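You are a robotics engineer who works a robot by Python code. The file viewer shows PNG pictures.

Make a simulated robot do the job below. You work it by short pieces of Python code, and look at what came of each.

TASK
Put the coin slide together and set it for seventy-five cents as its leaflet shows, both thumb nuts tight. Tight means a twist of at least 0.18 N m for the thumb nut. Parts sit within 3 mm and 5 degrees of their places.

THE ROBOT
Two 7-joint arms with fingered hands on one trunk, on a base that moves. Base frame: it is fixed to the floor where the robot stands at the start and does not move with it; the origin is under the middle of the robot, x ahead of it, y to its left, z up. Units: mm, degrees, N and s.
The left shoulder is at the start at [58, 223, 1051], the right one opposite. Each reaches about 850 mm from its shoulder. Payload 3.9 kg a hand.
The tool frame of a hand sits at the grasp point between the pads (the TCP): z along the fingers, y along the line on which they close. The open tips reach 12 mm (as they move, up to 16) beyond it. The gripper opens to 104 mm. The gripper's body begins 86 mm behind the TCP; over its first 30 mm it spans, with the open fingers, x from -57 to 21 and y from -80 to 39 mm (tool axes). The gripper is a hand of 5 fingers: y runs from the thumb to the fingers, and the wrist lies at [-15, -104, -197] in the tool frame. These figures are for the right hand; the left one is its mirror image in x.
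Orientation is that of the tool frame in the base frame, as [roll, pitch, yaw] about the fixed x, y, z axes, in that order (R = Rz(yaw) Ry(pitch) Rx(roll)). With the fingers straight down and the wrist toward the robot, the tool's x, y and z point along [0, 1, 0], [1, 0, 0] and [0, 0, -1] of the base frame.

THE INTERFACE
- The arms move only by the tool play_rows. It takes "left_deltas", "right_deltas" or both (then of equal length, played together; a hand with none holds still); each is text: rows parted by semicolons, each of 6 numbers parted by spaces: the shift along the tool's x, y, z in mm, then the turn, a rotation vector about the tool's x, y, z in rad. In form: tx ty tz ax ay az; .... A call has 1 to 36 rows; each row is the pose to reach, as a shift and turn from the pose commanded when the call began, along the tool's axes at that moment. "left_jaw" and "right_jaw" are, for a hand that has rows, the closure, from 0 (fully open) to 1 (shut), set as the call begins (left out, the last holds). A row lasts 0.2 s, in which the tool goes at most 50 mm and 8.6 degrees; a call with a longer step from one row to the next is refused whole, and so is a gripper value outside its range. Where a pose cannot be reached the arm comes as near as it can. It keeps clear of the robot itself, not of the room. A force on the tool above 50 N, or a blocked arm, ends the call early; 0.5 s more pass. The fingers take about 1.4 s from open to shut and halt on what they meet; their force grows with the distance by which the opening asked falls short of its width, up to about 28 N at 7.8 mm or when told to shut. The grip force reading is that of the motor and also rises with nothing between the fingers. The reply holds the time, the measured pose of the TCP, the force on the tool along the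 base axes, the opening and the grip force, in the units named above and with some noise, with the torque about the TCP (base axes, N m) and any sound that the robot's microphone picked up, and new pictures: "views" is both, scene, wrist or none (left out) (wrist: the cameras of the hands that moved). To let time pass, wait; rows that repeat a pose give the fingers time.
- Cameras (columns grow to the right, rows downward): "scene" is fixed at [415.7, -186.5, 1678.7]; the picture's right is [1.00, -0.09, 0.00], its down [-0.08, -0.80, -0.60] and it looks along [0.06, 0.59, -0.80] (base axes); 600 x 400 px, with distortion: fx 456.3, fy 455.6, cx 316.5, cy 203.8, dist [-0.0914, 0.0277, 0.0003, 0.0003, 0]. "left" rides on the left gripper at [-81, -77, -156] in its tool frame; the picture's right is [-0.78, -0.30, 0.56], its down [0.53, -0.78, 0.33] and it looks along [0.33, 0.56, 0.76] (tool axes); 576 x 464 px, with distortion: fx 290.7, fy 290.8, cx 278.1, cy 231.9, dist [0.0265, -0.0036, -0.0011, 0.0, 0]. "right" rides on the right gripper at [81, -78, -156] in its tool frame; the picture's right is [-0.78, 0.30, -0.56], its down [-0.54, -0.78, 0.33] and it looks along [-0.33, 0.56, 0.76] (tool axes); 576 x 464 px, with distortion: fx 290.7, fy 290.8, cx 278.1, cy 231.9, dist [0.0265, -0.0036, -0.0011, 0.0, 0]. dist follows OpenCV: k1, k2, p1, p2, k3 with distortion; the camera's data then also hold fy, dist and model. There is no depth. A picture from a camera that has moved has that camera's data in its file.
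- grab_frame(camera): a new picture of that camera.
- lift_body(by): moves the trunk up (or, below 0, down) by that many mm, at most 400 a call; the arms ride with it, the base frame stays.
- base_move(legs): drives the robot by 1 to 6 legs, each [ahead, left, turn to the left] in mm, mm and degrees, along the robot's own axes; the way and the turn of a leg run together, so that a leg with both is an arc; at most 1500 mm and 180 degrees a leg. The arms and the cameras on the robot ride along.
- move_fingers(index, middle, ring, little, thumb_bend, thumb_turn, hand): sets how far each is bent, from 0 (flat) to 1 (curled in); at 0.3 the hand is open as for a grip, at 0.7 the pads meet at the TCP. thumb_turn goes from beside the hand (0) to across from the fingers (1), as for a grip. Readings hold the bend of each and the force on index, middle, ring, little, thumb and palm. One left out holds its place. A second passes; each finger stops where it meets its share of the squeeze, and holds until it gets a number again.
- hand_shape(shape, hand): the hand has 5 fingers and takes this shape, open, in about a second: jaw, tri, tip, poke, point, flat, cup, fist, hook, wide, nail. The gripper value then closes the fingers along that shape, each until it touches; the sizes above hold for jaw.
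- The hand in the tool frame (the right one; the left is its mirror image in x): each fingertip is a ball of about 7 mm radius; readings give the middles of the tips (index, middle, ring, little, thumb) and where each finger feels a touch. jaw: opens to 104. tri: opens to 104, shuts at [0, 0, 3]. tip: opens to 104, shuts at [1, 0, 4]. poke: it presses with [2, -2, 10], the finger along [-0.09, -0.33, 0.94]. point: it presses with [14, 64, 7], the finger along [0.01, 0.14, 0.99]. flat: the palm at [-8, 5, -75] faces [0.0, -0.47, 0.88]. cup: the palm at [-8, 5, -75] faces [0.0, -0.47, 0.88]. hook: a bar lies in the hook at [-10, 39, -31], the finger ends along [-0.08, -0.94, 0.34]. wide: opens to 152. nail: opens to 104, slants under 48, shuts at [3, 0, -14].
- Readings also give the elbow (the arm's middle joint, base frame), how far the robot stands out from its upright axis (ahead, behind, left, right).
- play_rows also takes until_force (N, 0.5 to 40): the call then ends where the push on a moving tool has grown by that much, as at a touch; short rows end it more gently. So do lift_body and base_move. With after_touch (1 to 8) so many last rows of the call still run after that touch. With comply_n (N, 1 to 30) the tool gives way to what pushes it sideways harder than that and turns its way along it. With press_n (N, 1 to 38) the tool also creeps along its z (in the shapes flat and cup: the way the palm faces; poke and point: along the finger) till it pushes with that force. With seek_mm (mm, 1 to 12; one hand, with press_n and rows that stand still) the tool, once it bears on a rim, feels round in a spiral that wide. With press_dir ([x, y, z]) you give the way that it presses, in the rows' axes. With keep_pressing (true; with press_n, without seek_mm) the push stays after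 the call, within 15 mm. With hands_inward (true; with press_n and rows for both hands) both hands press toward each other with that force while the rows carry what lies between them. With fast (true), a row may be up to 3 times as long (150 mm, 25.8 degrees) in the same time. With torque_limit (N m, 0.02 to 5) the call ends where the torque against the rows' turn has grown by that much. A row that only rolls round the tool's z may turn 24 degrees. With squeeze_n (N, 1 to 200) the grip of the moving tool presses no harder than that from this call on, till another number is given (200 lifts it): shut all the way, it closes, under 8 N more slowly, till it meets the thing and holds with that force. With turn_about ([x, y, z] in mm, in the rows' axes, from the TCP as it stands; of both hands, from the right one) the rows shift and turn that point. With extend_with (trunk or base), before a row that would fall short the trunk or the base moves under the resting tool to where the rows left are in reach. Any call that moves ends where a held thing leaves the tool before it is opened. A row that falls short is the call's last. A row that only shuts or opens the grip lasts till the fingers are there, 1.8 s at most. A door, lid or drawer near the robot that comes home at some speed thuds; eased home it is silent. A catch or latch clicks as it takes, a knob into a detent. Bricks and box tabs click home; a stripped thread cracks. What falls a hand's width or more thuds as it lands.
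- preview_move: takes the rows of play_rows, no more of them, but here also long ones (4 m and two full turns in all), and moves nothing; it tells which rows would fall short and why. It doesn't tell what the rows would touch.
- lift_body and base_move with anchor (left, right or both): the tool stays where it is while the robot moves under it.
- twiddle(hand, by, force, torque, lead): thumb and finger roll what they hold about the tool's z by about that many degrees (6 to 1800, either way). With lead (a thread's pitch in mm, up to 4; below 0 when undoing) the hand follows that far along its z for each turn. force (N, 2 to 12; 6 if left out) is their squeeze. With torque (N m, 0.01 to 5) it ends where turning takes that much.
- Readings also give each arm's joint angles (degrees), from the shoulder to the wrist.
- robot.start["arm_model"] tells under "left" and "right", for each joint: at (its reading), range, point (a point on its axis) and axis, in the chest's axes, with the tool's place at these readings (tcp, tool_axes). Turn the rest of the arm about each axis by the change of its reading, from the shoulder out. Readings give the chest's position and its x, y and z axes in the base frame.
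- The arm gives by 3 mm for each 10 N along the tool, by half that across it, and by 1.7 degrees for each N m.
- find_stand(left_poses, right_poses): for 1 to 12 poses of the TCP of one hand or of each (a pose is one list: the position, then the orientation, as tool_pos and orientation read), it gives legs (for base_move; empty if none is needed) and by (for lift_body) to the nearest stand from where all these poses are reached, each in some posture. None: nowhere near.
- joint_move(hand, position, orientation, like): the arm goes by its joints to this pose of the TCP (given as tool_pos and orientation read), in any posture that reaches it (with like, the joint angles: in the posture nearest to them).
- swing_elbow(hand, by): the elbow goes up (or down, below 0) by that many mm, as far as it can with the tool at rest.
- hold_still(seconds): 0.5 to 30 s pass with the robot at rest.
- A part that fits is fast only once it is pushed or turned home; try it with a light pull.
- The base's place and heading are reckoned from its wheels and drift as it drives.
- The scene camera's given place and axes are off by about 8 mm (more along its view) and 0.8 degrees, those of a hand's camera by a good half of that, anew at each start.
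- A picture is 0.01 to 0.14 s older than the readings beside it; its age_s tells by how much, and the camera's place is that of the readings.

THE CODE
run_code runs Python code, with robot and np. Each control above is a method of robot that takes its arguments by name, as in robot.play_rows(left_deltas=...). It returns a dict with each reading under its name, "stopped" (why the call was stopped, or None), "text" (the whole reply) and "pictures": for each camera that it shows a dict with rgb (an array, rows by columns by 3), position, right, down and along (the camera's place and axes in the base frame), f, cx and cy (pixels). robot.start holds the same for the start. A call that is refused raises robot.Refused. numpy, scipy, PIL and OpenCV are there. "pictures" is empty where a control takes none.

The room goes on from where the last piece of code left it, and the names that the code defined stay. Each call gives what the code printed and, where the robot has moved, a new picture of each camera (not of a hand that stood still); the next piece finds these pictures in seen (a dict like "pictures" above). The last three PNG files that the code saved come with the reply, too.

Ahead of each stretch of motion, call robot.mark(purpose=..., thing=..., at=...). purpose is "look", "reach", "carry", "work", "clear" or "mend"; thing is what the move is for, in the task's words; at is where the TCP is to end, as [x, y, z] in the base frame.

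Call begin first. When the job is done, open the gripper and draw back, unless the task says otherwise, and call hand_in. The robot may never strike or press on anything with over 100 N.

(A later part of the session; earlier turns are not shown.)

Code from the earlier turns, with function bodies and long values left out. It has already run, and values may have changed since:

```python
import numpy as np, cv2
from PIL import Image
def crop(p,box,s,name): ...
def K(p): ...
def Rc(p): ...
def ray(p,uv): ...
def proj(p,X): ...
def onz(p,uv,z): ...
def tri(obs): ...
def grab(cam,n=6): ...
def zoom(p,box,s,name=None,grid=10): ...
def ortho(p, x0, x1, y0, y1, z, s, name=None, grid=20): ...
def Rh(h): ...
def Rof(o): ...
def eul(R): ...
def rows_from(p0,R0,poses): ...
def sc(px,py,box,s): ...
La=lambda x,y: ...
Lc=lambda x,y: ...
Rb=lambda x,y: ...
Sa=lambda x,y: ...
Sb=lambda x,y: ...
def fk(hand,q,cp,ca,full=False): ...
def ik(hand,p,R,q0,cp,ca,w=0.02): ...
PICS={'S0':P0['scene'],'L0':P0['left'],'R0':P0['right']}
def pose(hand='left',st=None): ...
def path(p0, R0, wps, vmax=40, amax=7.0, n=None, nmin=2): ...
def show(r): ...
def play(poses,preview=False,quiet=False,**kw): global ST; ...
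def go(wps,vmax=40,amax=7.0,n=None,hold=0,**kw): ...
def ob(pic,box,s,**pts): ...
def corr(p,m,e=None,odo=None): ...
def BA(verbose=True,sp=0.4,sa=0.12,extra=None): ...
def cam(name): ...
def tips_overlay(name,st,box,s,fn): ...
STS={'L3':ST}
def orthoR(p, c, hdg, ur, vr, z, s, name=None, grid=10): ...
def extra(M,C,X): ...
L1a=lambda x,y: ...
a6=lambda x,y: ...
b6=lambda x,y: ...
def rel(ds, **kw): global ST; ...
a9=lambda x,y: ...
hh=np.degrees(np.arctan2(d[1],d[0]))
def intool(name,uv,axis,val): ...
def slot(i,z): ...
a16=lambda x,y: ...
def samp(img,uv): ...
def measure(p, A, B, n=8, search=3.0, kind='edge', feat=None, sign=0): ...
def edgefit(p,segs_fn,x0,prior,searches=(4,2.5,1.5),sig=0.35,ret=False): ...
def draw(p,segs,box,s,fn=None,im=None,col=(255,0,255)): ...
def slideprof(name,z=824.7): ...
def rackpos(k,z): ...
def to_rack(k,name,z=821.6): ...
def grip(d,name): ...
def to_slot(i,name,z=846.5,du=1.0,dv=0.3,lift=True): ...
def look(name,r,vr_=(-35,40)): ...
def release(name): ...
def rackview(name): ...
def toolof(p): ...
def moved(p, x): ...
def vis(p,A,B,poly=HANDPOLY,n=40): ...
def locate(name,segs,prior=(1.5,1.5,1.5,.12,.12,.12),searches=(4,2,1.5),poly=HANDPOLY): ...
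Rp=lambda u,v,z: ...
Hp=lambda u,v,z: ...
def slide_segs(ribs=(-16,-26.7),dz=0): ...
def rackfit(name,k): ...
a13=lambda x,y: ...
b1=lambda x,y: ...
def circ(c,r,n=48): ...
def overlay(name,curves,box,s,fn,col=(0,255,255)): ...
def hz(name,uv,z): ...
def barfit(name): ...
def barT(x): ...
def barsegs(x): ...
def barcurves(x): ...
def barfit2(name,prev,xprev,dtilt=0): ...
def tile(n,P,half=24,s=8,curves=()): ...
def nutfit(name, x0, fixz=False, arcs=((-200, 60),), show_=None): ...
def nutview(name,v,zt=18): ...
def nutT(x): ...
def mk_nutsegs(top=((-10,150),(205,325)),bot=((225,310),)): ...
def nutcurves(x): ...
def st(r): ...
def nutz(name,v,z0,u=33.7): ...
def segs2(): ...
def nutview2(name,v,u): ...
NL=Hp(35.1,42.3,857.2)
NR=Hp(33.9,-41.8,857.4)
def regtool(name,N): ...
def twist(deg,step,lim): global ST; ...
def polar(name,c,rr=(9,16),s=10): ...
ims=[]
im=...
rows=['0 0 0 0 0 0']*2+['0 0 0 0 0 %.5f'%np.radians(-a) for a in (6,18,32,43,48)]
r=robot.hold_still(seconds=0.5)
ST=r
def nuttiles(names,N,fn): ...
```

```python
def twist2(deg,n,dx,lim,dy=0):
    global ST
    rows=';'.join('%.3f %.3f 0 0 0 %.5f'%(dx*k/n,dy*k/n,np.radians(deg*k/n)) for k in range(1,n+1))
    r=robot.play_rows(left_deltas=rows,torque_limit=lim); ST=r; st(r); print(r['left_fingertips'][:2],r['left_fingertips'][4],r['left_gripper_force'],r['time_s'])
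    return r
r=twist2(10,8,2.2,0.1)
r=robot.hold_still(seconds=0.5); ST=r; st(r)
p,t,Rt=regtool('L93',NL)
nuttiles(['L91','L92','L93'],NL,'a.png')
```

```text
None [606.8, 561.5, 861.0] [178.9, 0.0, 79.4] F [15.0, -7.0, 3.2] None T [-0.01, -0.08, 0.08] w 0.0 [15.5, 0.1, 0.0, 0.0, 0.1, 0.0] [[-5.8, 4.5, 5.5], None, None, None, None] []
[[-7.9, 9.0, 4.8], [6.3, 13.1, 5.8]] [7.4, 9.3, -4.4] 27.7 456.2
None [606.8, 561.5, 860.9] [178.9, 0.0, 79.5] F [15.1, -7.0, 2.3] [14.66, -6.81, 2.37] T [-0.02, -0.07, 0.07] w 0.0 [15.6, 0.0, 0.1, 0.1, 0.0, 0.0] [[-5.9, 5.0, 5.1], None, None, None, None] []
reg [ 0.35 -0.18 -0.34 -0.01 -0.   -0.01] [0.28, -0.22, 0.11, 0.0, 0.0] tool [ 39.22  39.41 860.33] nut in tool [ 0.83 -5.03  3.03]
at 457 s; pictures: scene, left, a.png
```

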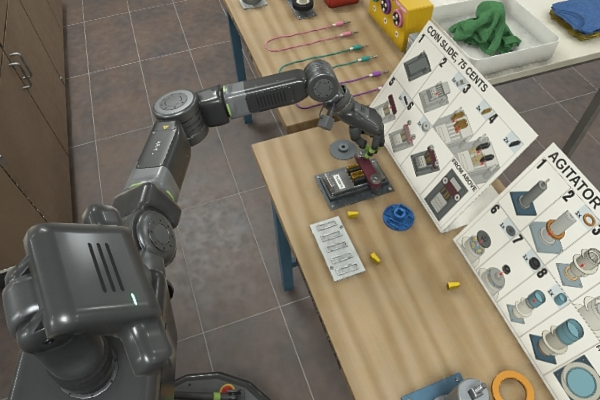

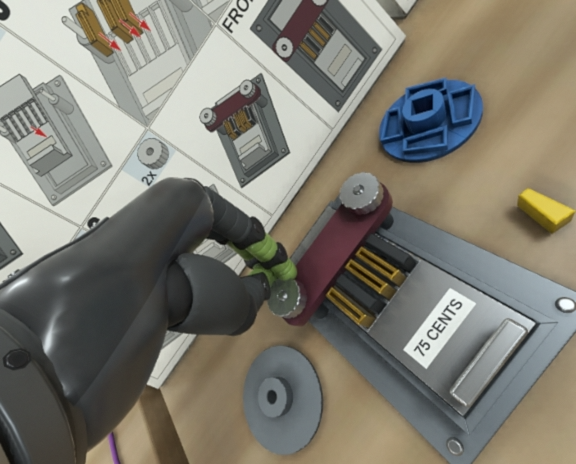

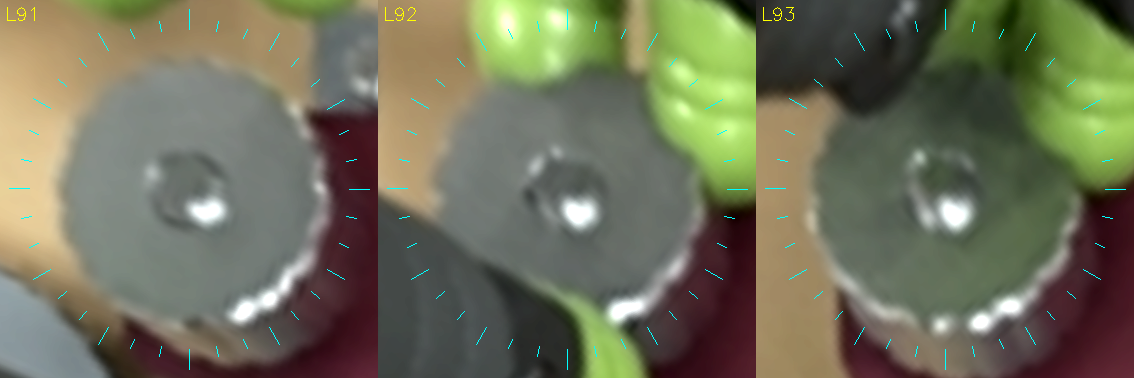

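```python
robot.mark(purpose='mend',thing='grip the left thumb nut deeper after the thumb slid off',at=[601.5,561,855.5])
rows=['0 0 -4 0 0 0','0 0 -9 0 0 0','0 0 -12 0 0 0']+['0 0 -12 0 0 %.5f'%np.radians(-a) for a in (5,15,26,33,35)]
r=robot.play_rows(left_deltas=';'.join(rows),left_jaw=0.6); ST=r; st(r); print(r['left_fingertips'])
p,t,Rt=regtool('L94',NL)
tips_overlay('L94',ST,(220,210,380,380),6,'a.png')
nuttiles(['L91','L93','L94'],NL,'b.png')
```

```text
None [601.4, 564.6, 869.3] [179.9, 0.1, 114.0] F [-1.0, 0.5, 1.0] None T [0.0, -0.02, 0.0] w 42.5 [0.0, 0.0, 0.1, 0.1, 0.2, 0.0] None []
[[-9.1, 28.0, 4.0], [7.3, 28.1, 4.3], [25.2, -7.0, -55.9], [36.0, -8.1, -62.0], [0.2, -28.8, 2.8]]
reg [ 0.57  0.3  -0.79  0.01 -0.   -0.02] [0.2, -0.19, 0.13, -0.18, 0.04] tool [ 35.92  45.03 868.72] nut in tool [-2.56 -1.27 11.52]
at 459 s; pictures: scene, left, a.png, b.png
```

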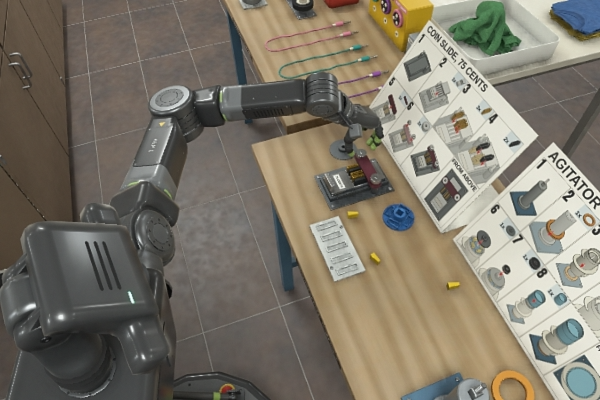

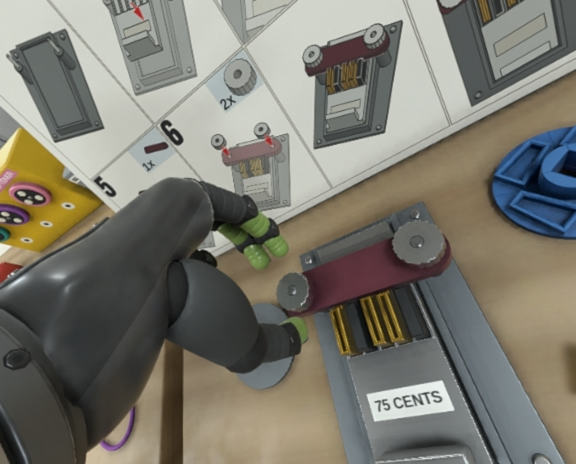

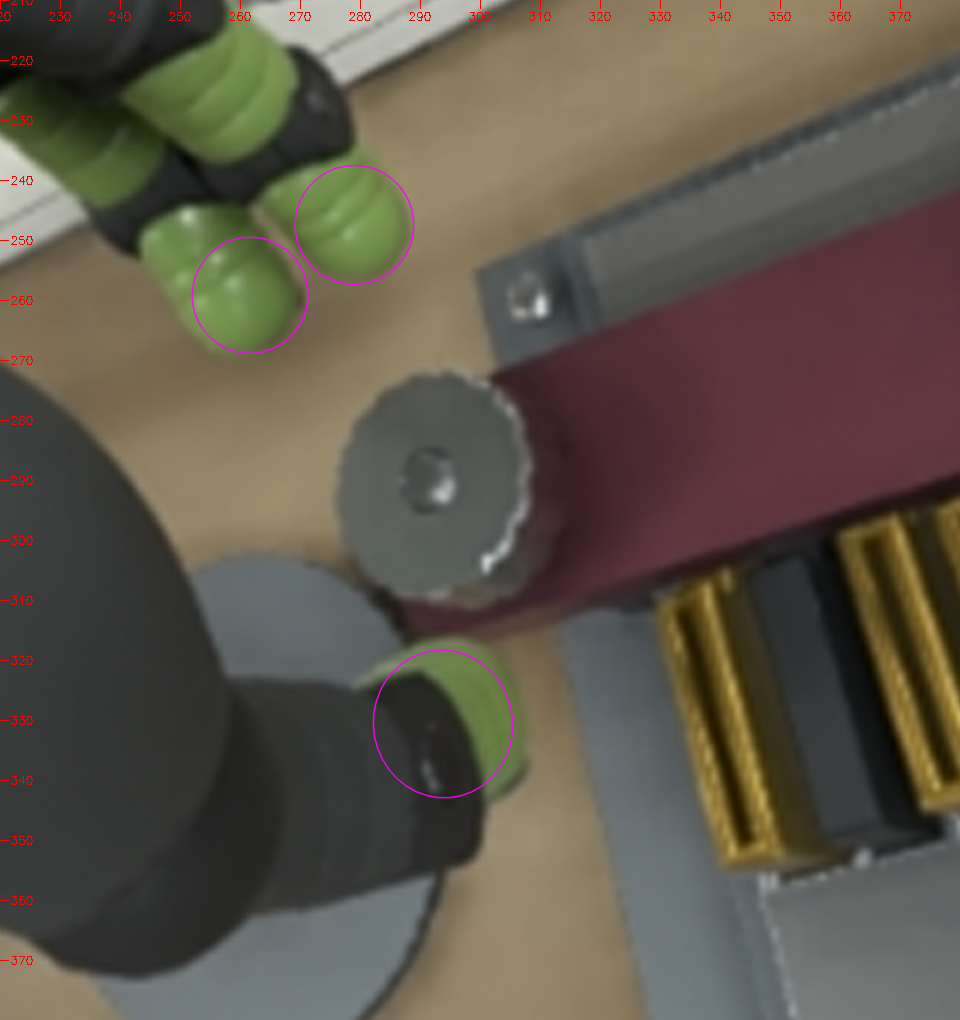

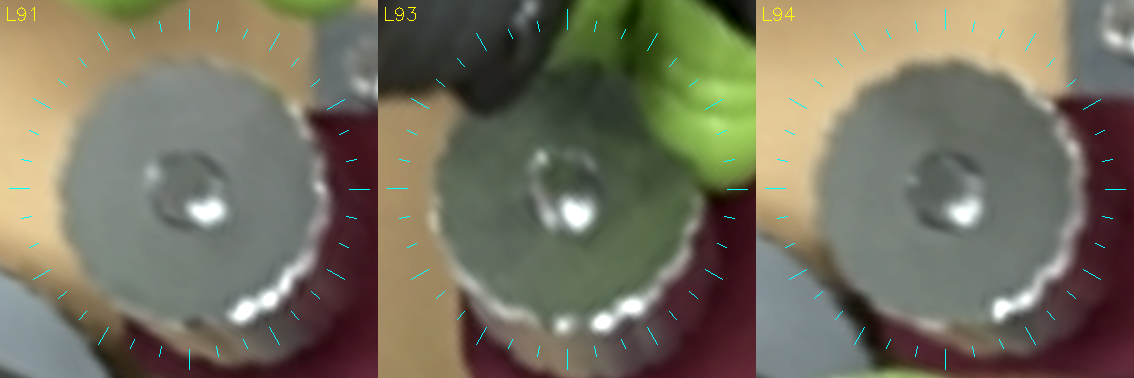

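```python
q=Rt.T@(NL-t)-[0,0.3,-2.0]
rows=['%.2f %.2f %.2f 0 0 0'%(q[0]*f,q[1]*f,q[2]*g) for f,g in ((.7,.15),(1,.45),(1,.72),(1,.9),(1,1))]
r=robot.play_rows(left_deltas=';'.join(rows),until_force=2.5); ST=r; st(r)
p,t,Rt=regtool('L95',NL)
q=Rt.T@(NL-t)
if abs(q[0])<1.0 and abs(q[1])<1.3 and -3<q[2]<-1.3:
    r=rel([[0,0,0]],left_jaw=1.0,squeeze_n=200,quiet=True); st(r); print(r['left_fingertips'],r['left_gripper_force'])
    p,t,Rt=regtool('L96',NL)
    tips_overlay('L96',ST,(220,210,380,380),6,'a.png')
```

```text
None [600.9, 561.3, 855.4] [179.8, -0.1, 114.0] F [-0.1, -0.8, 0.9] None T [0.01, 0.02, 0.02] w 42.5 [0.1, 0.0, 0.0, 0.0, 0.0, 0.1] None []
reg [ 1.25  0.02 -1.45  0.01 -0.   -0.01] [None, 0.05, 0.03, -0.19, 0.0] tool [ 33.98  41.   855.19] nut in tool [ 1.11  1.31 -2.  ]
at 460 s; pictures: scene, left
```

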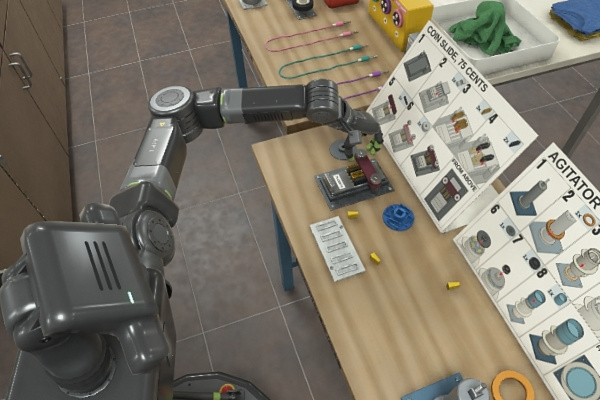

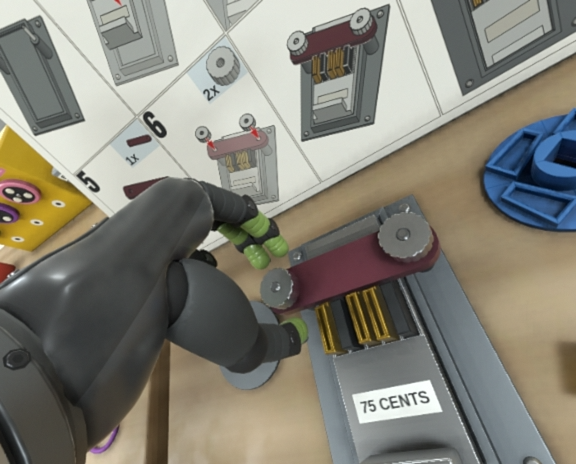

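```python
r=robot.play_rows(left_deltas='0.7 0.9 0 0 0 0'); ST=r
r=rel([[0,0,0]],left_jaw=1.0,squeeze_n=200,quiet=True); st(r); print(r['left_fingertips'],r['left_gripper_force'])
p,t,Rt=regtool('L96',NL)
tips_overlay('L96',ST,(220,210,380,380),6,'a.png')
```

```text
None [600.1, 561.6, 854.6] [179.8, 0.0, 114.0] F [-0.4, -1.3, 0.3] [0.36, -0.1, 0.14] T [-0.01, -0.05, 0.0] w 16.2 [10.2, 8.7, 0.0, 0.1, 18.0, 0.0] [[-6.6, 11.3, 4.3], [6.3, 10.4, 2.7], None, None, [-0.9, -11.7, 2.8]] []
[[-9.5, 14.8, 4.1], [8.9, 15.4, 2.7], [24.2, -6.7, -61.8], [35.6, -7.0, -67.5], [0.3, -17.4, 2.5]] 19.5
reg [ 0.89 -0.28 -0.78  0.01  0.   -0.01] [0.12, -0.09, 0.17, -0.21, -0.0] tool [ 34.5   41.52 854.67] nut in tool [ 0.68  0.72 -2.53]
at 463 s; pictures: scene, left, a.png
```

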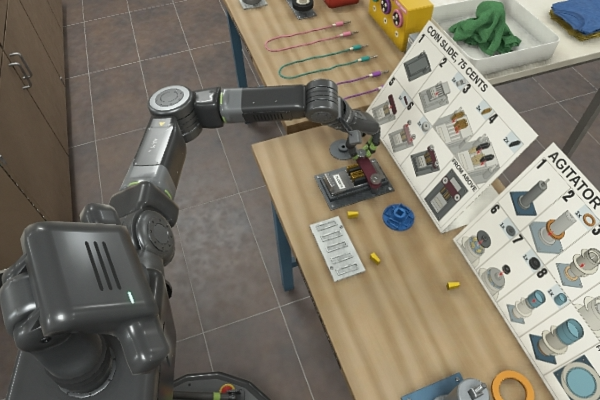

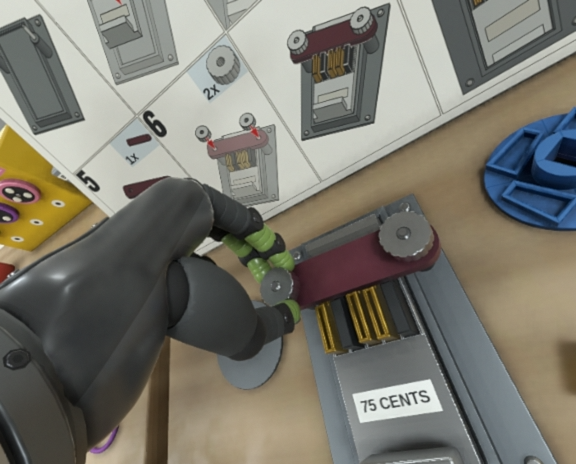

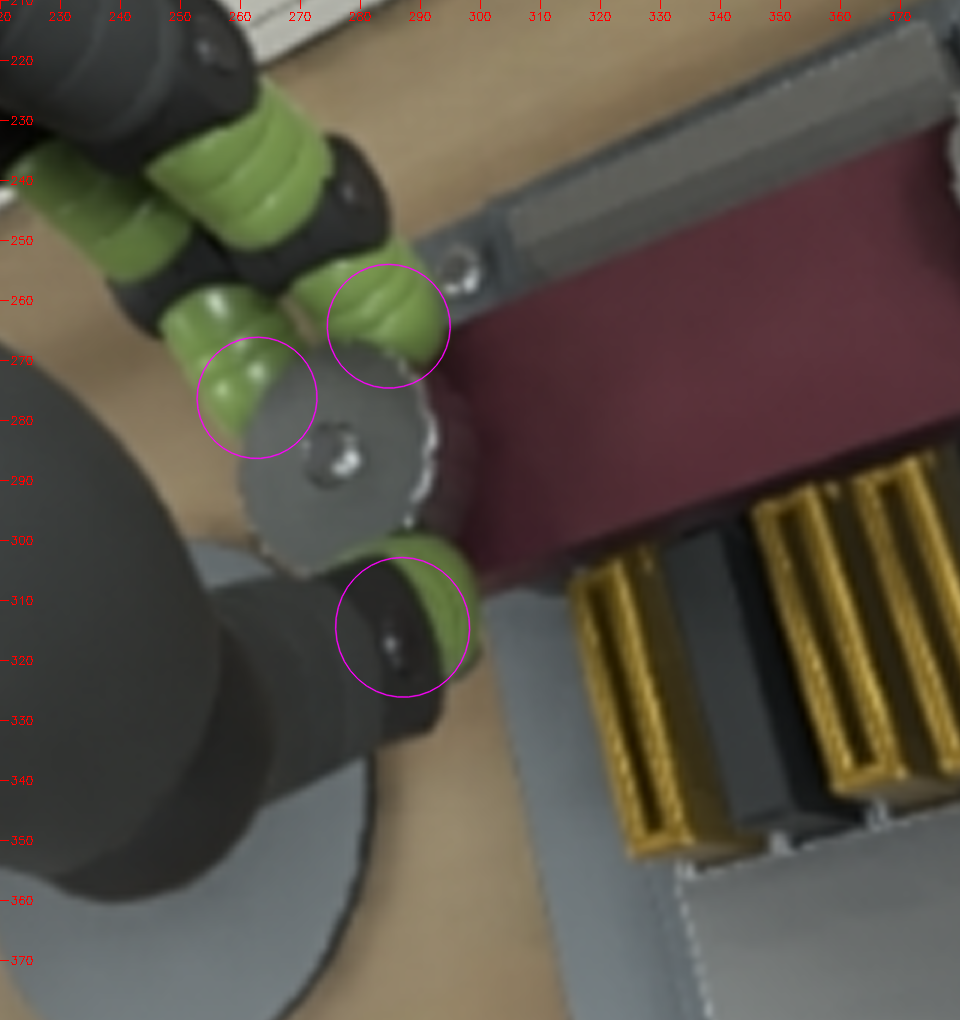

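```python
robot.mark(purpose='work',thing='tighten the left thumb nut',at=list(pose()[0]))
r=robot.hold_still(seconds=0.6); ST=r; st(r)
def tighten(maxn=4,deg=7,goal=0.25):
    tq=0
    for k in range(maxn):
        r=twist2(deg,4,0,max(0.06,0.29-tq))
        tq=r['left_ft_torque'][2]; F=np.array(r['left_wrist_force'])
        if r['stopped'] or tq>=goal or np.hypot(*F[:2])>4.5: break
    return r
r=tighten()
r=robot.hold_still(seconds=0.5); ST=r; st(r)
p,t,Rt=regtool('L97',NL)
nuttiles(['L95','L96','L97'],NL,'a.png')
```

```text
None [600.2, 562.1, 854.7] [179.9, 0.0, 114.0] F [-1.8, -1.7, 0.2] [-0.29, -0.7, -0.38] T [-0.01, 0.01, 0.0] w 16.2 [9.9, 7.8, 0.1, 0.1, 18.7, 0.0] [[-8.4, 10.9, 4.1], [6.3, 10.6, 3.6], None, None, [-0.8, -12.4, 3.1]] []
None [601.3, 561.0, 855.4] [179.8, 0.0, 107.3] F [-1.9, -3.1, -0.2] None T [0.01, -0.05, 0.0] w 13.9 [15.1, 12.6, 0.1, 0.0, 23.8, 0.0] [[-7.0, 11.1, 4.0], [7.7, 9.3, 2.3], None, None, [-2.2, -12.2, 2.1]] []
[[-7.7, 13.5, 4.1], [9.7, 11.6, 2.4]] [-2.2, -13.9, 1.9] 27.8 464.5
None [599.5, 562.2, 855.7] [179.7, -0.2, 99.9] F [-2.4, -2.8, -0.5] None T [-0.13, -0.03, -0.1] w 12.1 [18.6, 10.5, 0.0, 0.0, 25.5, 0.0] [[-3.1, 13.3, 4.0], [9.8, 5.1, 1.4], None, None, [-4.8, -10.7, 2.2]] []
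[[-4.9, 15.0, 3.5], [11.7, 4.5, 0.1]] [-4.8, -11.6, 2.1] 28.1 465.9
None [598.1, 567.0, 857.2] [179.8, -0.2, 93.8] F [-5.1, 3.1, -0.6] None T [-0.09, -0.11, 0.19] w 6.5 [15.3, 35.0, 0.1, 0.1, 27.4, 0.1] [[-13.9, 10.7, 3.9], [6.1, 4.7, 1.9], None, None, [-9.4, -10.1, 2.0]] []
[[-13.8, 10.8, 4.3], [9.1, 3.4, -1.6]] [-9.3, -10.9, 2.0] 28.3 467.1
None [598.1, 567.1, 857.2] [179.6, -0.2, 93.8] F [-4.9, 3.3, 0.1] [-5.74, 2.89, 0.0] T [-0.09, -0.09, 0.19] w 6.0 [15.2, 34.9, 0.0, 0.0, 27.3, 0.1] [[-14.0, 11.5, 4.3], [6.2, 5.1, 2.1], None, None, [-8.9, -10.9, 2.4]] []
reg [ 0.9  -0.89  1.67 -0.01 -0.   -0.03] [0.2, -0.19, 0.13, -0.1, 0.06] tool [ 33.8   47.23 856.29] nut in tool [-4.58  2.24 -0.9 ]
at 468 s; pictures: scene, left, a.png
```

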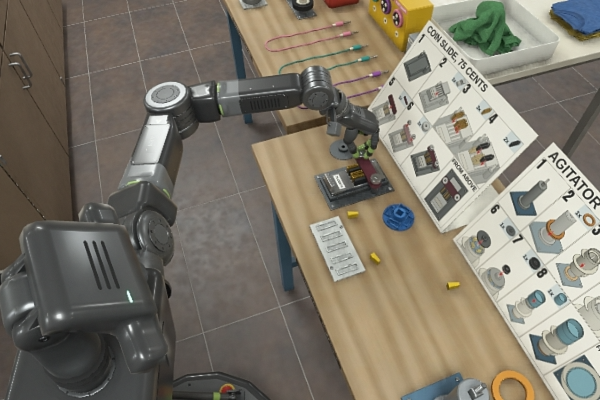

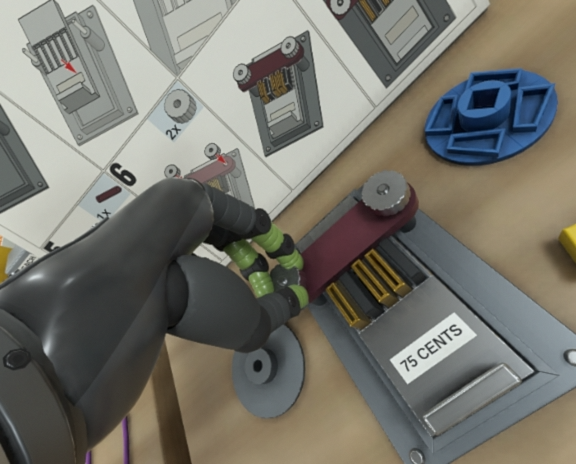

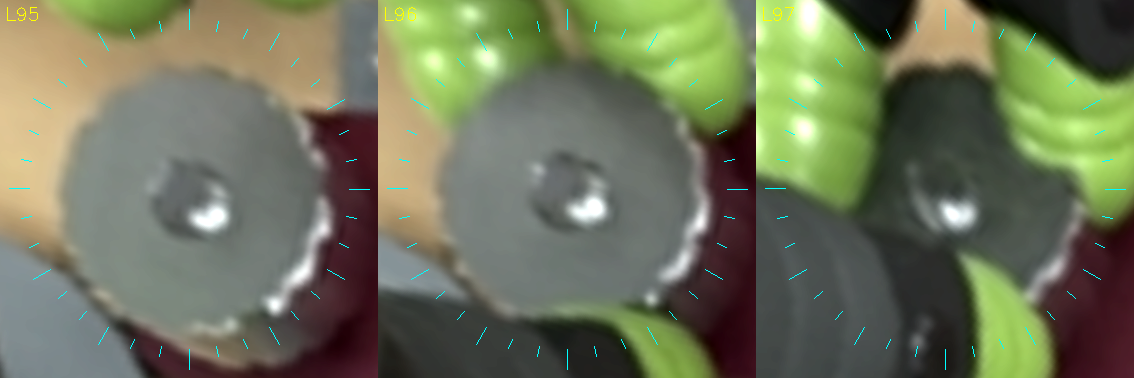

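```python
def nuttorque(r,t,N):
    F=np.array(r.get('left_mean force') or r['left_wrist_force']); d=(t-N)/1000
    return r['left_ft_torque'][2]+d[0]*F[1]-d[1]*F[0]
T=[nuttorque(ST,t,NL)]
for i in range(4):
    r=robot.hold_still(seconds=0.5); ST=r; T.append(nuttorque(r,t,NL))
st(r); print(r['left_fingertips']); print(np.round(T,3),np.mean(T))
tips_overlay('L97',ST,(220,210,380,380),6,'a.png')
```

```text
None [599.9, 563.6, 858.6] [179.6, -0.5, 93.3] F [-4.5, 0.2, 2.9] [-3.71, 0.23, 1.94] T [0.18, -0.05, 0.0] w 6.5 [19.3, 22.4, 0.1, 0.1, 28.6, 0.0] [[-5.4, 12.8, 4.9], [7.8, -5.2, 1.6], None, None, [-7.6, -9.8, 1.8]] []
[[-4.9, 13.9, 4.9], [10.0, -1.8, -4.1], [26.6, -4.4, -65.4], [37.0, -4.7, -69.9], [-8.3, -11.3, 1.8]]
[ 0.208 -0.21  -0.147 -0.144  0.016] -0.055374099316054436
at 470 s; pictures: scene, a.png
```

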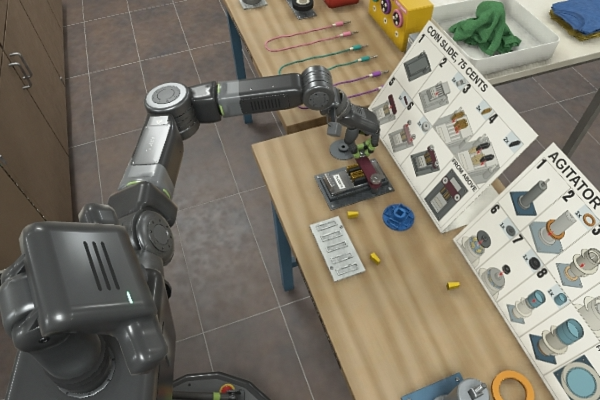

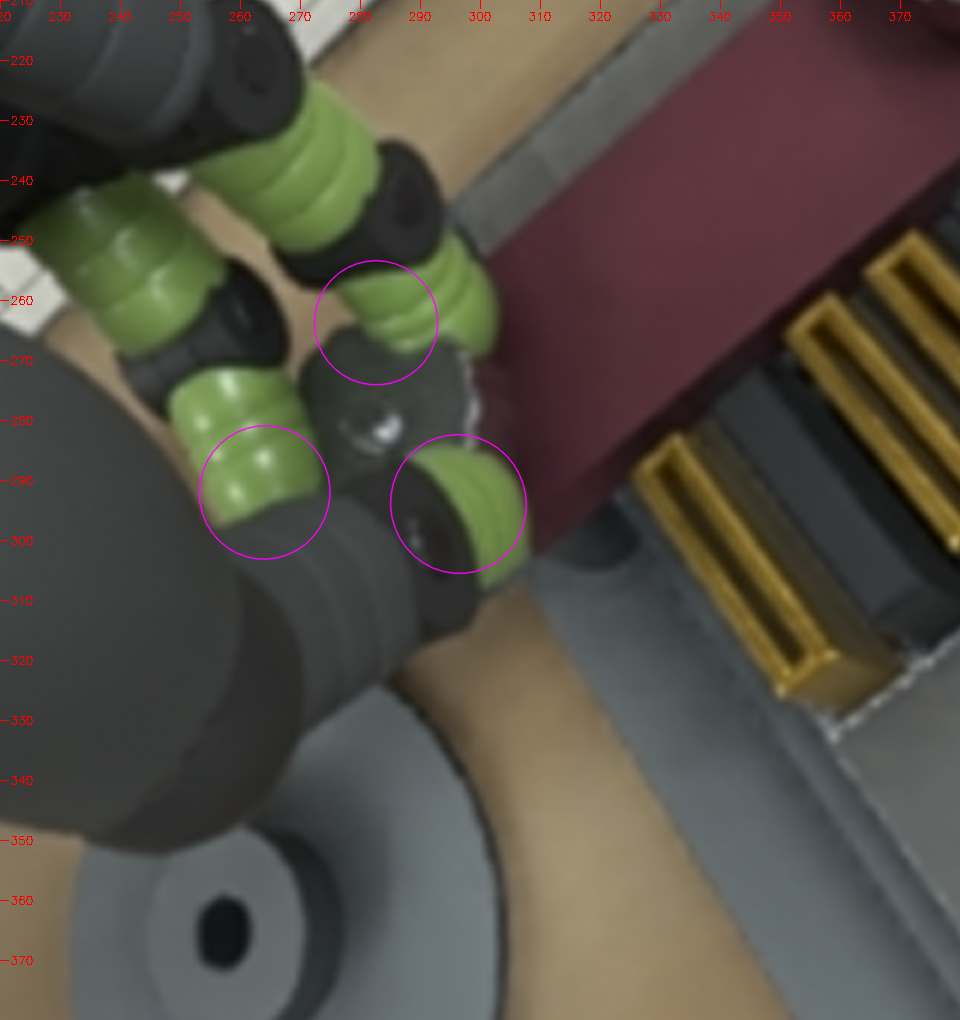

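```python
robot.mark(purpose='mend',thing='regrip the left thumb nut with a moderate squeeze',at=[601.2,561.3,856])
rows=['0 0 0 0 0 0']*3+['0 0 -0.6 0 0 %.5f'%np.radians(-a) for a in (5,14,21,24)]
r=robot.play_rows(left_deltas=';'.join(rows),left_jaw=0.6,squeeze_n=14); ST=r; st(r); print(r['left_fingertips'])
p,t,Rt=regtool('L98',NL)
nuttiles(['L94','L95','L98'],NL,'a.png')
```

```text
None [600.6, 560.3, 857.8] [179.9, 0.3, 117.2] F [0.2, -0.2, -0.4] None T [-0.01, -0.02, 0.01] w 42.0 [0.0, 0.0, 0.1, 0.0, 0.0, 0.0] None []
[[-9.3, 27.8, 4.2], [8.9, 27.7, 4.8], [25.6, -7.5, -55.2], [35.8, -7.8, -62.4], [0.0, -28.8, 3.4]]
reg [ 0.57 -0.11  0.09  0.   -0.   -0.02] [0.21, -0.2, 0.18, -0.1, -0.01] tool [ 35.28  42.25 855.93] nut in tool [ 0.08 -0.16 -1.27]
at 474 s; pictures: scene, left, a.png
```

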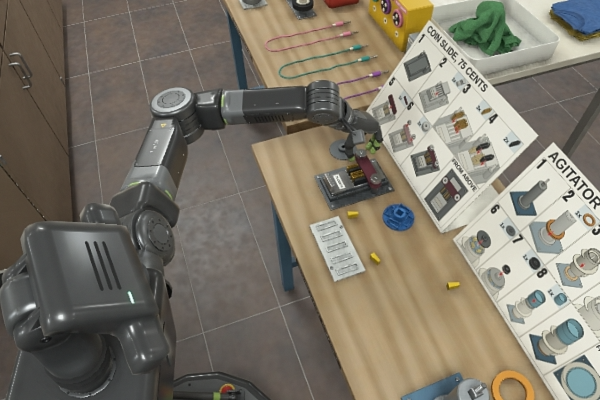

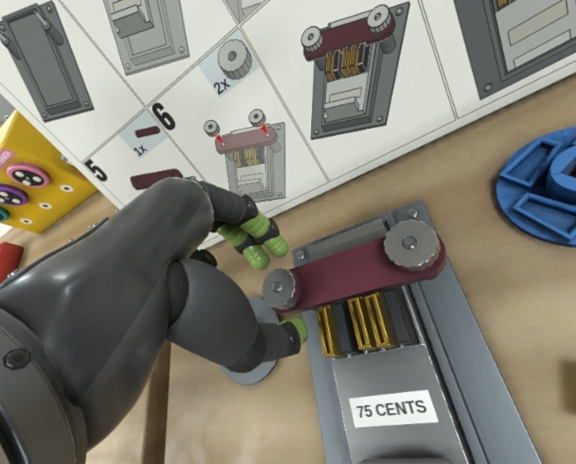

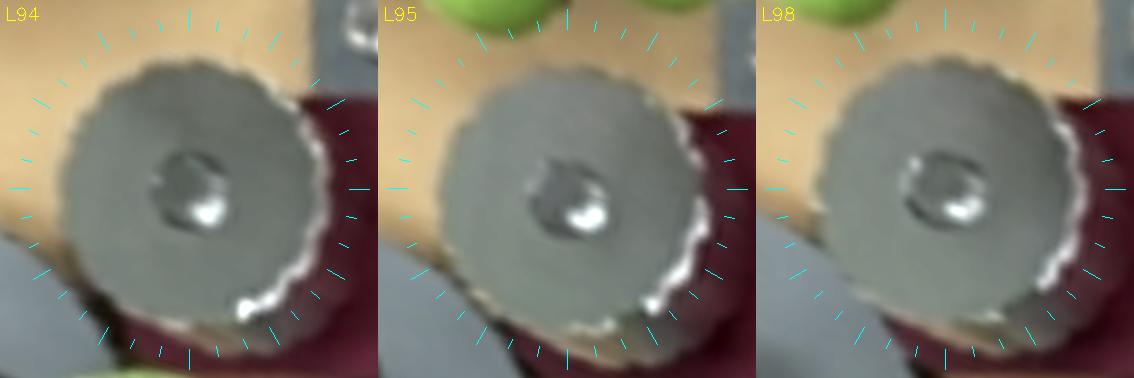

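```python
from scipy.ndimage import gaussian_filter1d
def edge_r(name,N):
    im=polar(name,N,(10,16),10).astype(float)
    f=im[...,0]-im[...,2]   # red minus blue: bench and bar against the grey nut
    g=gaussian_filter1d(f,3,axis=0,order=1)
    ok=(im[...,1]-0.5*(im[...,0]+im[...,2])).max(0)<22
    w=np.clip(g,0,None)**3; rr=(w*np.arange(len(g))[:,None]).sum(0)/(w.sum(0)+1e-9)/10+10
    return rr,ok&(g.max(0)>0.8),g.max(0)
th=np.arange(0,360,.5)
def phase(name,N,K,arc=None):
    rr,ok,s=edge_r(name,N)
    c=cam(name)['position']-N; away=np.degrees(np.arctan2(-c[1],-c[0]))
    dd=(th-away+180)%360-180; ok=ok&(np.abs(dd)<(arc or 95))
    sm=gaussian_filter1d(rr*ok,16,mode='wrap')/(gaussian_filter1d(ok*1.,16,mode='wrap')+1e-9); e=np.clip(rr-sm,-.35,.35)
    z=(e*np.exp(1j*K*np.radians(th)))[ok].sum()*2/max(ok.sum(),1)
    return abs(z),np.degrees(np.angle(z))/K%(360/K),ok.sum()/2
for n in ['L85','L89','L90']:
    print(n,[(K,round(phase(n,NR,K)[0],3)) for K in range(14,27)])
```

```text
L85 [(14, np.float64(0.019)), (15, np.float64(0.075)), (16, np.float64(0.096)), (17, np.float64(0.105)), (18, np.float64(0.093)), (19, np.float64(0.061)), (20, np.float64(0.044)), (21, np.float64(0.028)), (22, np.float64(0.027)), (23, np.float64(0.013)), (24, np.float64(0.038)), (25, np.float64(0.034)), (26, np.float64(0.019))]
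L89 [(14, np.float64(0.047)), (15, np.float64(0.057)), (16, np.float64(0.13)), (17, np.float64(0.112)), (18, np.float64(0.047)), (19, np.float64(0.02)), (20, np.float64(0.024)), (21, np.float64(0.022)), (22, np.float64(0.016)), (23, np.float64(0.026)), (24, np.float64(0.014)), (25, np.float64(0.021)), (26, np.float64(0.019))]
L90 [(14, np.float64(0.039)), (15, np.float64(0.014)), (16, np.float64(0.076)), (17, np.float64(0.094)), (18, np.float64(0.068)), (19, np.float64(0.027)), (20, np.float64(0.007)), (21, np.float64(0.021)), (22, np.float64(0.023)), (23, np.float64(0.01)), (24, np.float64(0.006)), (25, np.float64(0.02)), (26, np.float64(0.014))]
at 474 s; pictures: none, as the robot has not moved
```

```python
for n in ['L81','L82','L83','L84','L85','L86','L87','L88','L89','L90','L91','L92','L93','L94','L95','L96','L97','L98']:
    print(n,'R',np.round(phase(n,NR,16),2),'L',np.round(phase(n,NL,16,arc=130),2),'hand',STS[n]['left_orientation'][2])
ims=[cv2.resize(polar(n,NL,(10,16),10),(1080,90)) for n in ['L87','L88','L89','L90','L91','L92','L93','L94','L95','L96','L98']]
Image.fromarray(np.clip((np.vstack(ims).astype(float)-20)*1.7,0,255).astype(np.uint8)).save('a.png')
```

```text
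L81 R [ 0.21 19.47 60.5 ] L [ 0.04 21.82 31.5 ] hand 105.0
L82 R [ 0.19 21.01 68.5 ] L [ 0.19  3.   44.  ] hand 105.0
L83 R [  0.12   0.32 105.5 ] L [  0.03   3.72 153.  ] hand 105.0
L84 R [  0.06  20.28 115.  ] L [  0.08  10.32 156.  ] hand 105.0
L85 R [  0.1   18.71 174.5 ] L [  0.15  20.99 147.  ] hand 84.4
L86 R [ 0.1  11.72 57.  ] L [  0.11  19.42 243.5 ] hand 110.1
L87 R [ 0.12 13.37 48.5 ] L [  0.09  18.15 243.5 ] hand 110.1
L88 R [ 0.14 13.27 48.5 ] L [  0.07  19.97 104.  ] hand 110.1
L89 R [  0.13  18.62 173.5 ] L [ 0.11 10.49 97.  ] hand 74.8
L90 R [  0.08  17.37 190.  ] L [ 0.22  3.89 80.5 ] hand 59.7
L91 R [ 0.21 16.49 54.  ] L [  0.12   9.24 250.5 ] hand 107.4
L92 R [  0.09  18.7  149.5 ] L [ 0.11  9.7  75.5 ] hand 89.3
L93 R [  0.1   16.84 164.5 ] L [ 0.04 12.79 90.5 ] hand 79.5
L94 R [ 0.06  6.72 45.  ] L [  0.11   7.48 227.5 ] hand 114.0
L95 R [ 0.09  5.67 35.5 ] L [  0.05   9.63 199.  ] hand 114.0
L96 R [ 0.08  7.46 41.5 ] L [ 0.09 10.42 78.5 ] hand 114.0
L97 R [  0.12  20.15 146.5 ] L [ 0.14  5.6  44.  ] hand 93.8
L98 R [ 0.1  19.99 39.  ] L [  0.06  13.96 199.  ] hand 117.2
at 474 s; pictures: a.png
```

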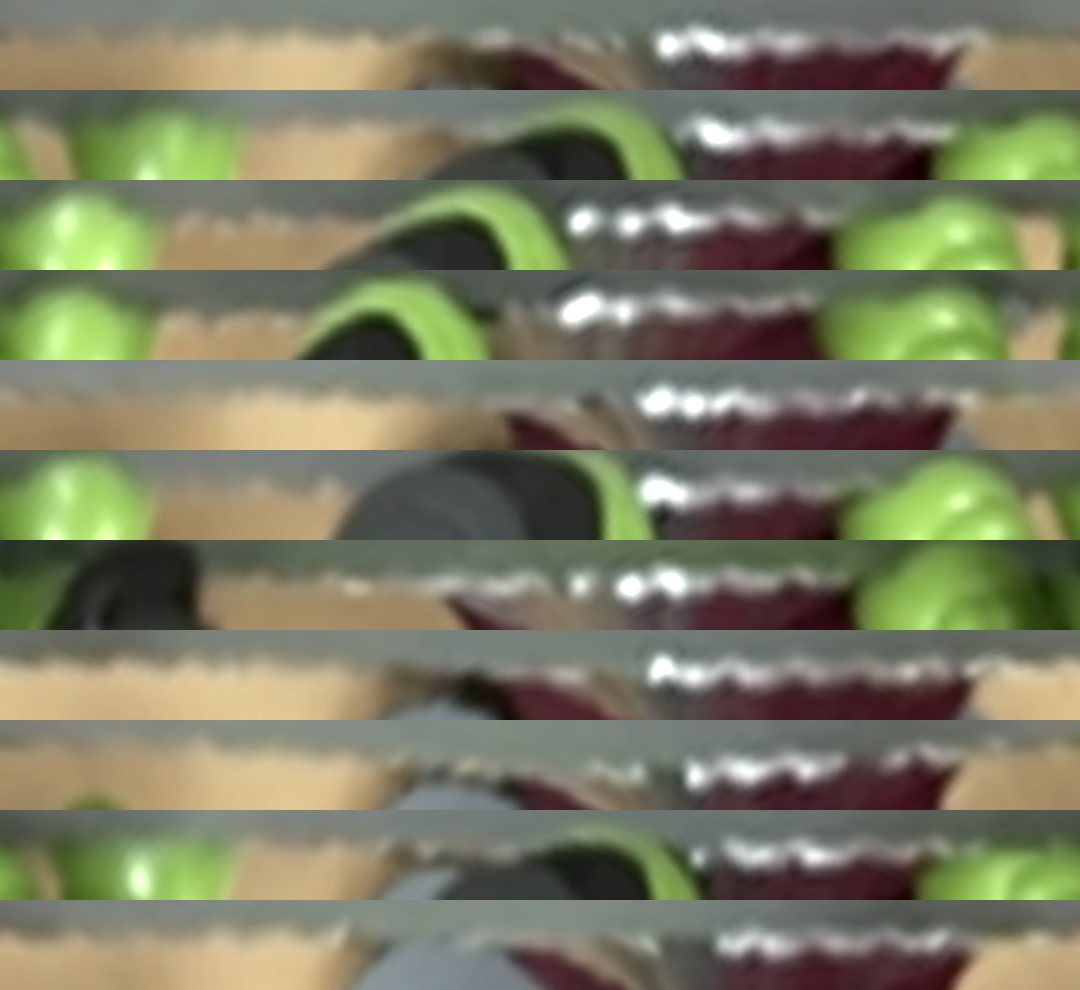

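```python
robot.mark(purpose='work',thing='tighten the left thumb nut',at=[600.6,560.3,857.5])
r=robot.play_rows(left_deltas='-0.3 -0.3 -0.5 0 0 0'); ST=r
r=rel([[0,0,0]],left_jaw=1.0,squeeze_n=19,quiet=True); st(r); print(r['left_fingertips'],r['left_gripper_force'])
def line(r):
    tp=np.array(r['left_fingertips']); R=pose()[1]
    print('yaw',r['left_orientation'][2],'Tz',r['left_ft_torque'][2],'Ftool',(R.T@r['left_wrist_force']).round(1),'w',r['left_gripper_width'],'N',np.array(r['left_finger forces'])[[0,1,4]],'tips',tp[[0,1,4]].tolist(),r['stopped'] or '')
def tighten2(maxn,deg,n=2,goal=0.26):
    global ST
    tq=0;best=0
    for k in range(maxn):
        rows=';'.join('0 0 0 0 0 %.5f'%np.radians(deg*j/n) for j in range(1,n+1))
        r=robot.play_rows(left_deltas=rows,torque_limit=max(0.08,0.32-tq)); ST=r; line(r)
        tq=r['left_ft_torque'][2]; F=np.array(r['left_wrist_force']); best=max(best,tq)
        if r['stopped'] or tq>=goal or np.hypot(*F[:2])>5 or r['left_fingertips'][4][0]<-2.6 or tq<best-0.07 or r['left_gripper_width']<14: break
    return r
r=tighten2(5,4)
p,t,Rt=regtool('L99',NL); print(np.round(phase('L99',NL,16,arc=130),2))
```

```text
None [599.3, 562.4, 856.0] [179.9, 0.3, 117.2] F [1.3, 1.3, -0.2] [0.8, 0.36, 0.21] T [0.02, -0.02, 0.03] w 16.1 [4.8, 5.5, 0.0, 0.0, 7.4, 0.0] [[-7.3, 11.7, 4.2], [6.7, 10.0, 4.0], None, None, [-0.8, -12.1, 3.0]] []
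[[-9.0, 14.3, 4.0], [8.2, 13.3, 3.9], [25.8, -6.8, -60.3], [36.1, -7.8, -66.5], [0.5, -17.2, 3.2]] 11.4
yaw 113.3 Tz 0.03 Ftool [1.5 0.6 0.6] w 15.5 N [ 6.8  7.9 12.6] tips [[-9.0, 14.3, 4.0], [9.1, 11.9, 3.5], [-0.7, -17.5, 2.7]] 
yaw 109.5 Tz 0.08 Ftool [ 2.3 -1.6 -0.4] w 15.0 N [ 9.3 10.1 18.4] tips [[-9.0, 14.3, 4.0], [9.1, 11.9, 3.5], [-1.5, -15.5, 2.2]] 
yaw 105.3 Tz 0.16 Ftool [ 2.1 -0.5 -0.7] w 15.0 N [ 9.5 10.3 18.6] tips [[-9.0, 14.3, 4.0], [8.8, 11.0, 3.5], [-3.4, -16.2, 3.2]] 
reg [ 1.97 -0.36  0.49 -0.   -0.   -0.02] [0.2, -0.2, 0.12, -0.08, 0.03] tool [ 34.63  43.41 855.49] nut in tool [-1.11  0.47 -1.71]
[ 0.1  15.51 77.  ]
at 478 s; pictures: scene, left
```

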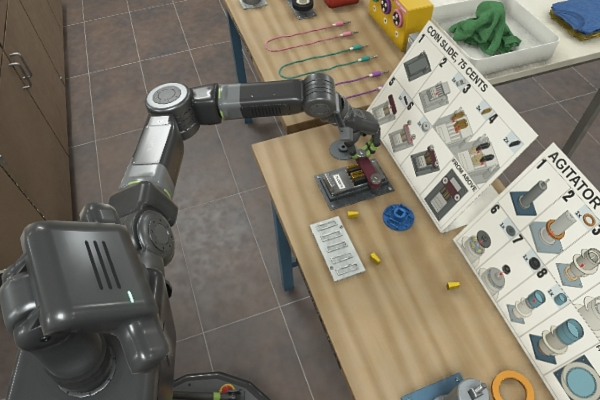

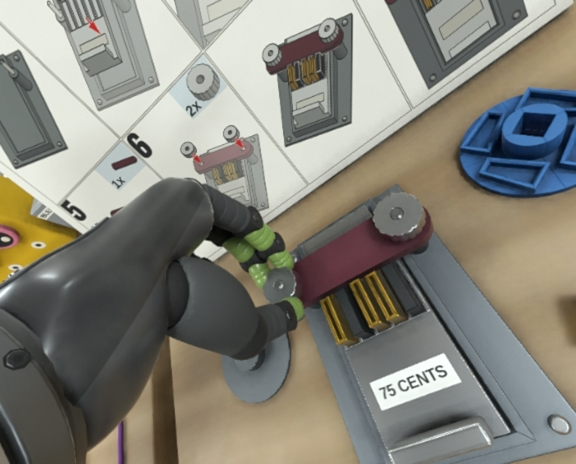

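```python
def tighten3(maxn,deg,dx,goal=0.25,tq=0.15):
    global ST
    best=0
    for k in range(maxn):
        rows=';'.join('%.3f 0 0 0 0 %.5f'%(dx*j/2,np.radians(deg*j/2)) for j in (1,2))
        r=robot.play_rows(left_deltas=rows,torque_limit=max(0.08,0.32-tq)); ST=r; line(r)
        tq=r['left_ft_torque'][2]; F=np.array(r['left_wrist_force']); best=max(best,tq)
        if r['stopped'] or tq>=goal or np.hypot(*F[:2])>12 or r['left_fingertips'][4][0]<-6 or tq<best-0.06 or r['left_gripper_width']<12.5: break
    return r
r=tighten3(4,2,-1.0)
p,t,Rt=regtool('L100',NL); print(np.round(phase('L100',NL,16,arc=130),2), nuttorque(r,t,NL))
tips_overlay('L100',ST,(220,210,380,380),6,'a.png')
```

```text
yaw 103.7 Tz 0.19 Ftool [ 3.1  1.  -0.4] w 15.7 N [ 9.7 10.6 18.6] tips [[-9.0, 14.3, 4.0], [9.7, 10.5, 3.3], [-2.4, -15.7, 2.1]] 
yaw 101.6 Tz 0.04 Ftool [ 8.5  3.2 -0.2] w 12.3 N [ 8.2  6.1 11.7] tips [[-8.4, 13.0, 3.3], [9.2, 9.8, 2.3], [8.9, -10.9, 0.2]] 
reg [ 1.14 -0.01 -0.93  0.   -0.    0.  ] [0.2, -0.21, 0.09, -0.1, -0.01] tool [ 34.75  44.12 855.11] nut in tool [-1.79  0.47 -2.09]
[ 0.04 13.91 53.5 ] 0.030336005130854576
at 480 s; pictures: scene, left, a.png
```

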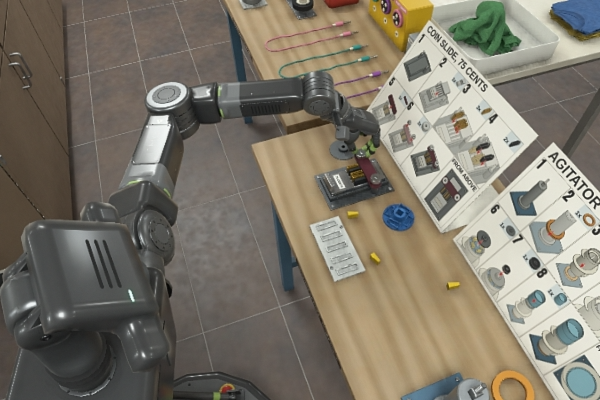

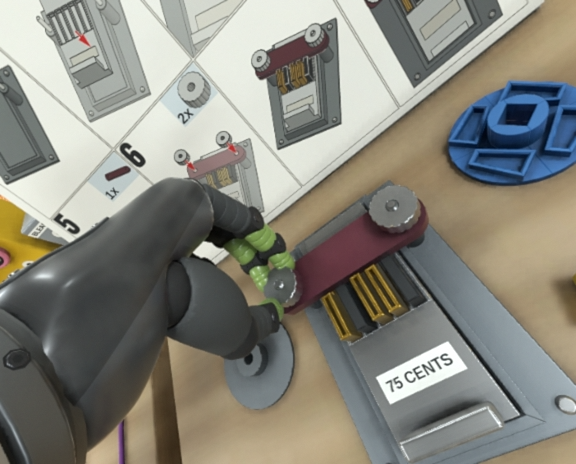

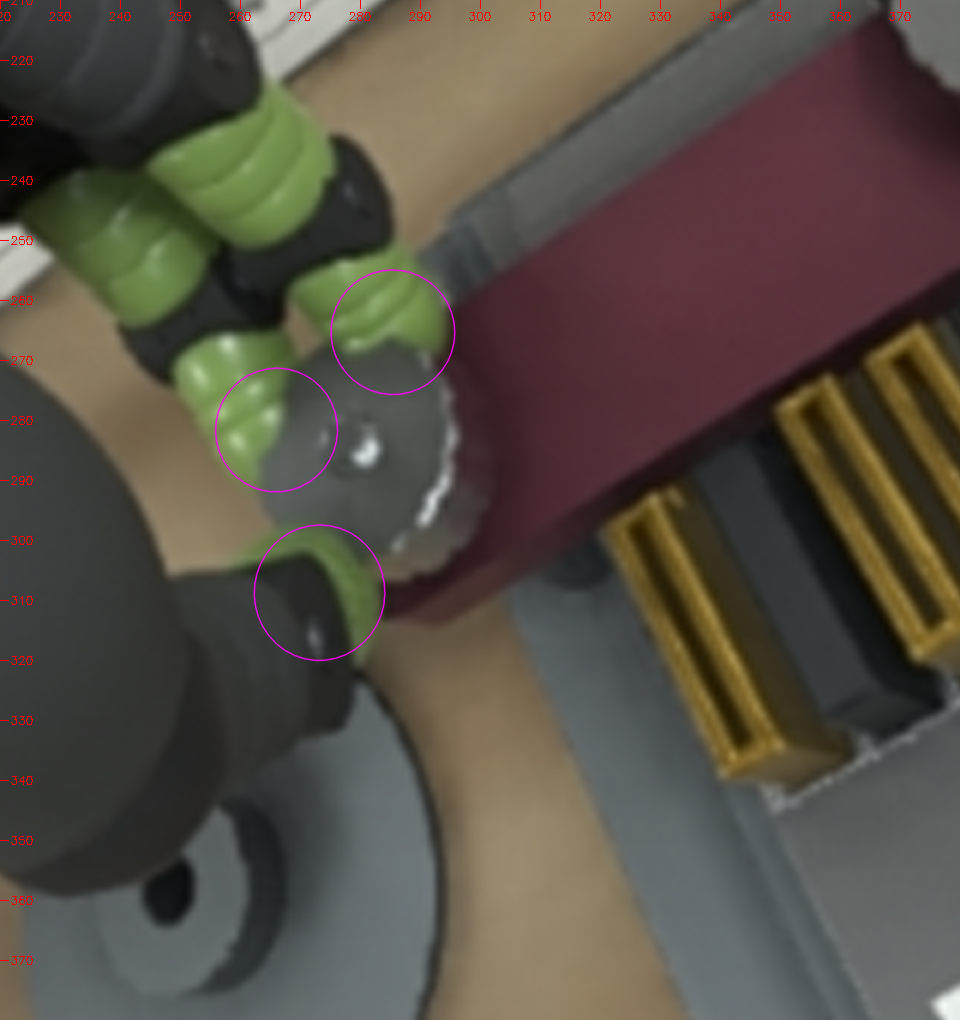

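```python
rows=['0 0 0 0 0 0']*3+['%.2f %.2f %.2f 0 0 %.5f'%(2.0*f,0.2*f,-1.9*f,np.radians(-12*f)) for f in (.4,.85,1)]
r=robot.play_rows(left_deltas=';'.join(rows),left_jaw=0.64); ST=r; st(r); print(r['left_fingertips'])
p,t,Rt=regtool('L101',NL); print(np.round(phase('L101',NL,16,arc=130),2))
```

```text
None [600.9, 561.2, 859.9] [179.8, 0.1, 113.1] F [-0.2, 0.4, -0.4] None T [-0.01, 0.01, -0.01] w 39.0 [0.0, 0.0, 0.0, 0.1, 0.0, 0.1] None []
[[-8.7, 26.6, 3.9], [7.8, 25.5, 4.5], [24.5, -6.9, -54.8], [36.0, -8.7, -61.9], [-0.2, -26.5, 2.8]]
reg [ 0.44 -0.25 -0.57  0.01  0.   -0.04] [0.21, -0.2, 0.19, -0.2, -0.0] tool [ 34.49  42.23 857.77] nut in tool [-0.01  0.61  0.57]
[  0.1   13.73 237.5 ]
at 482 s; pictures: scene, left
```

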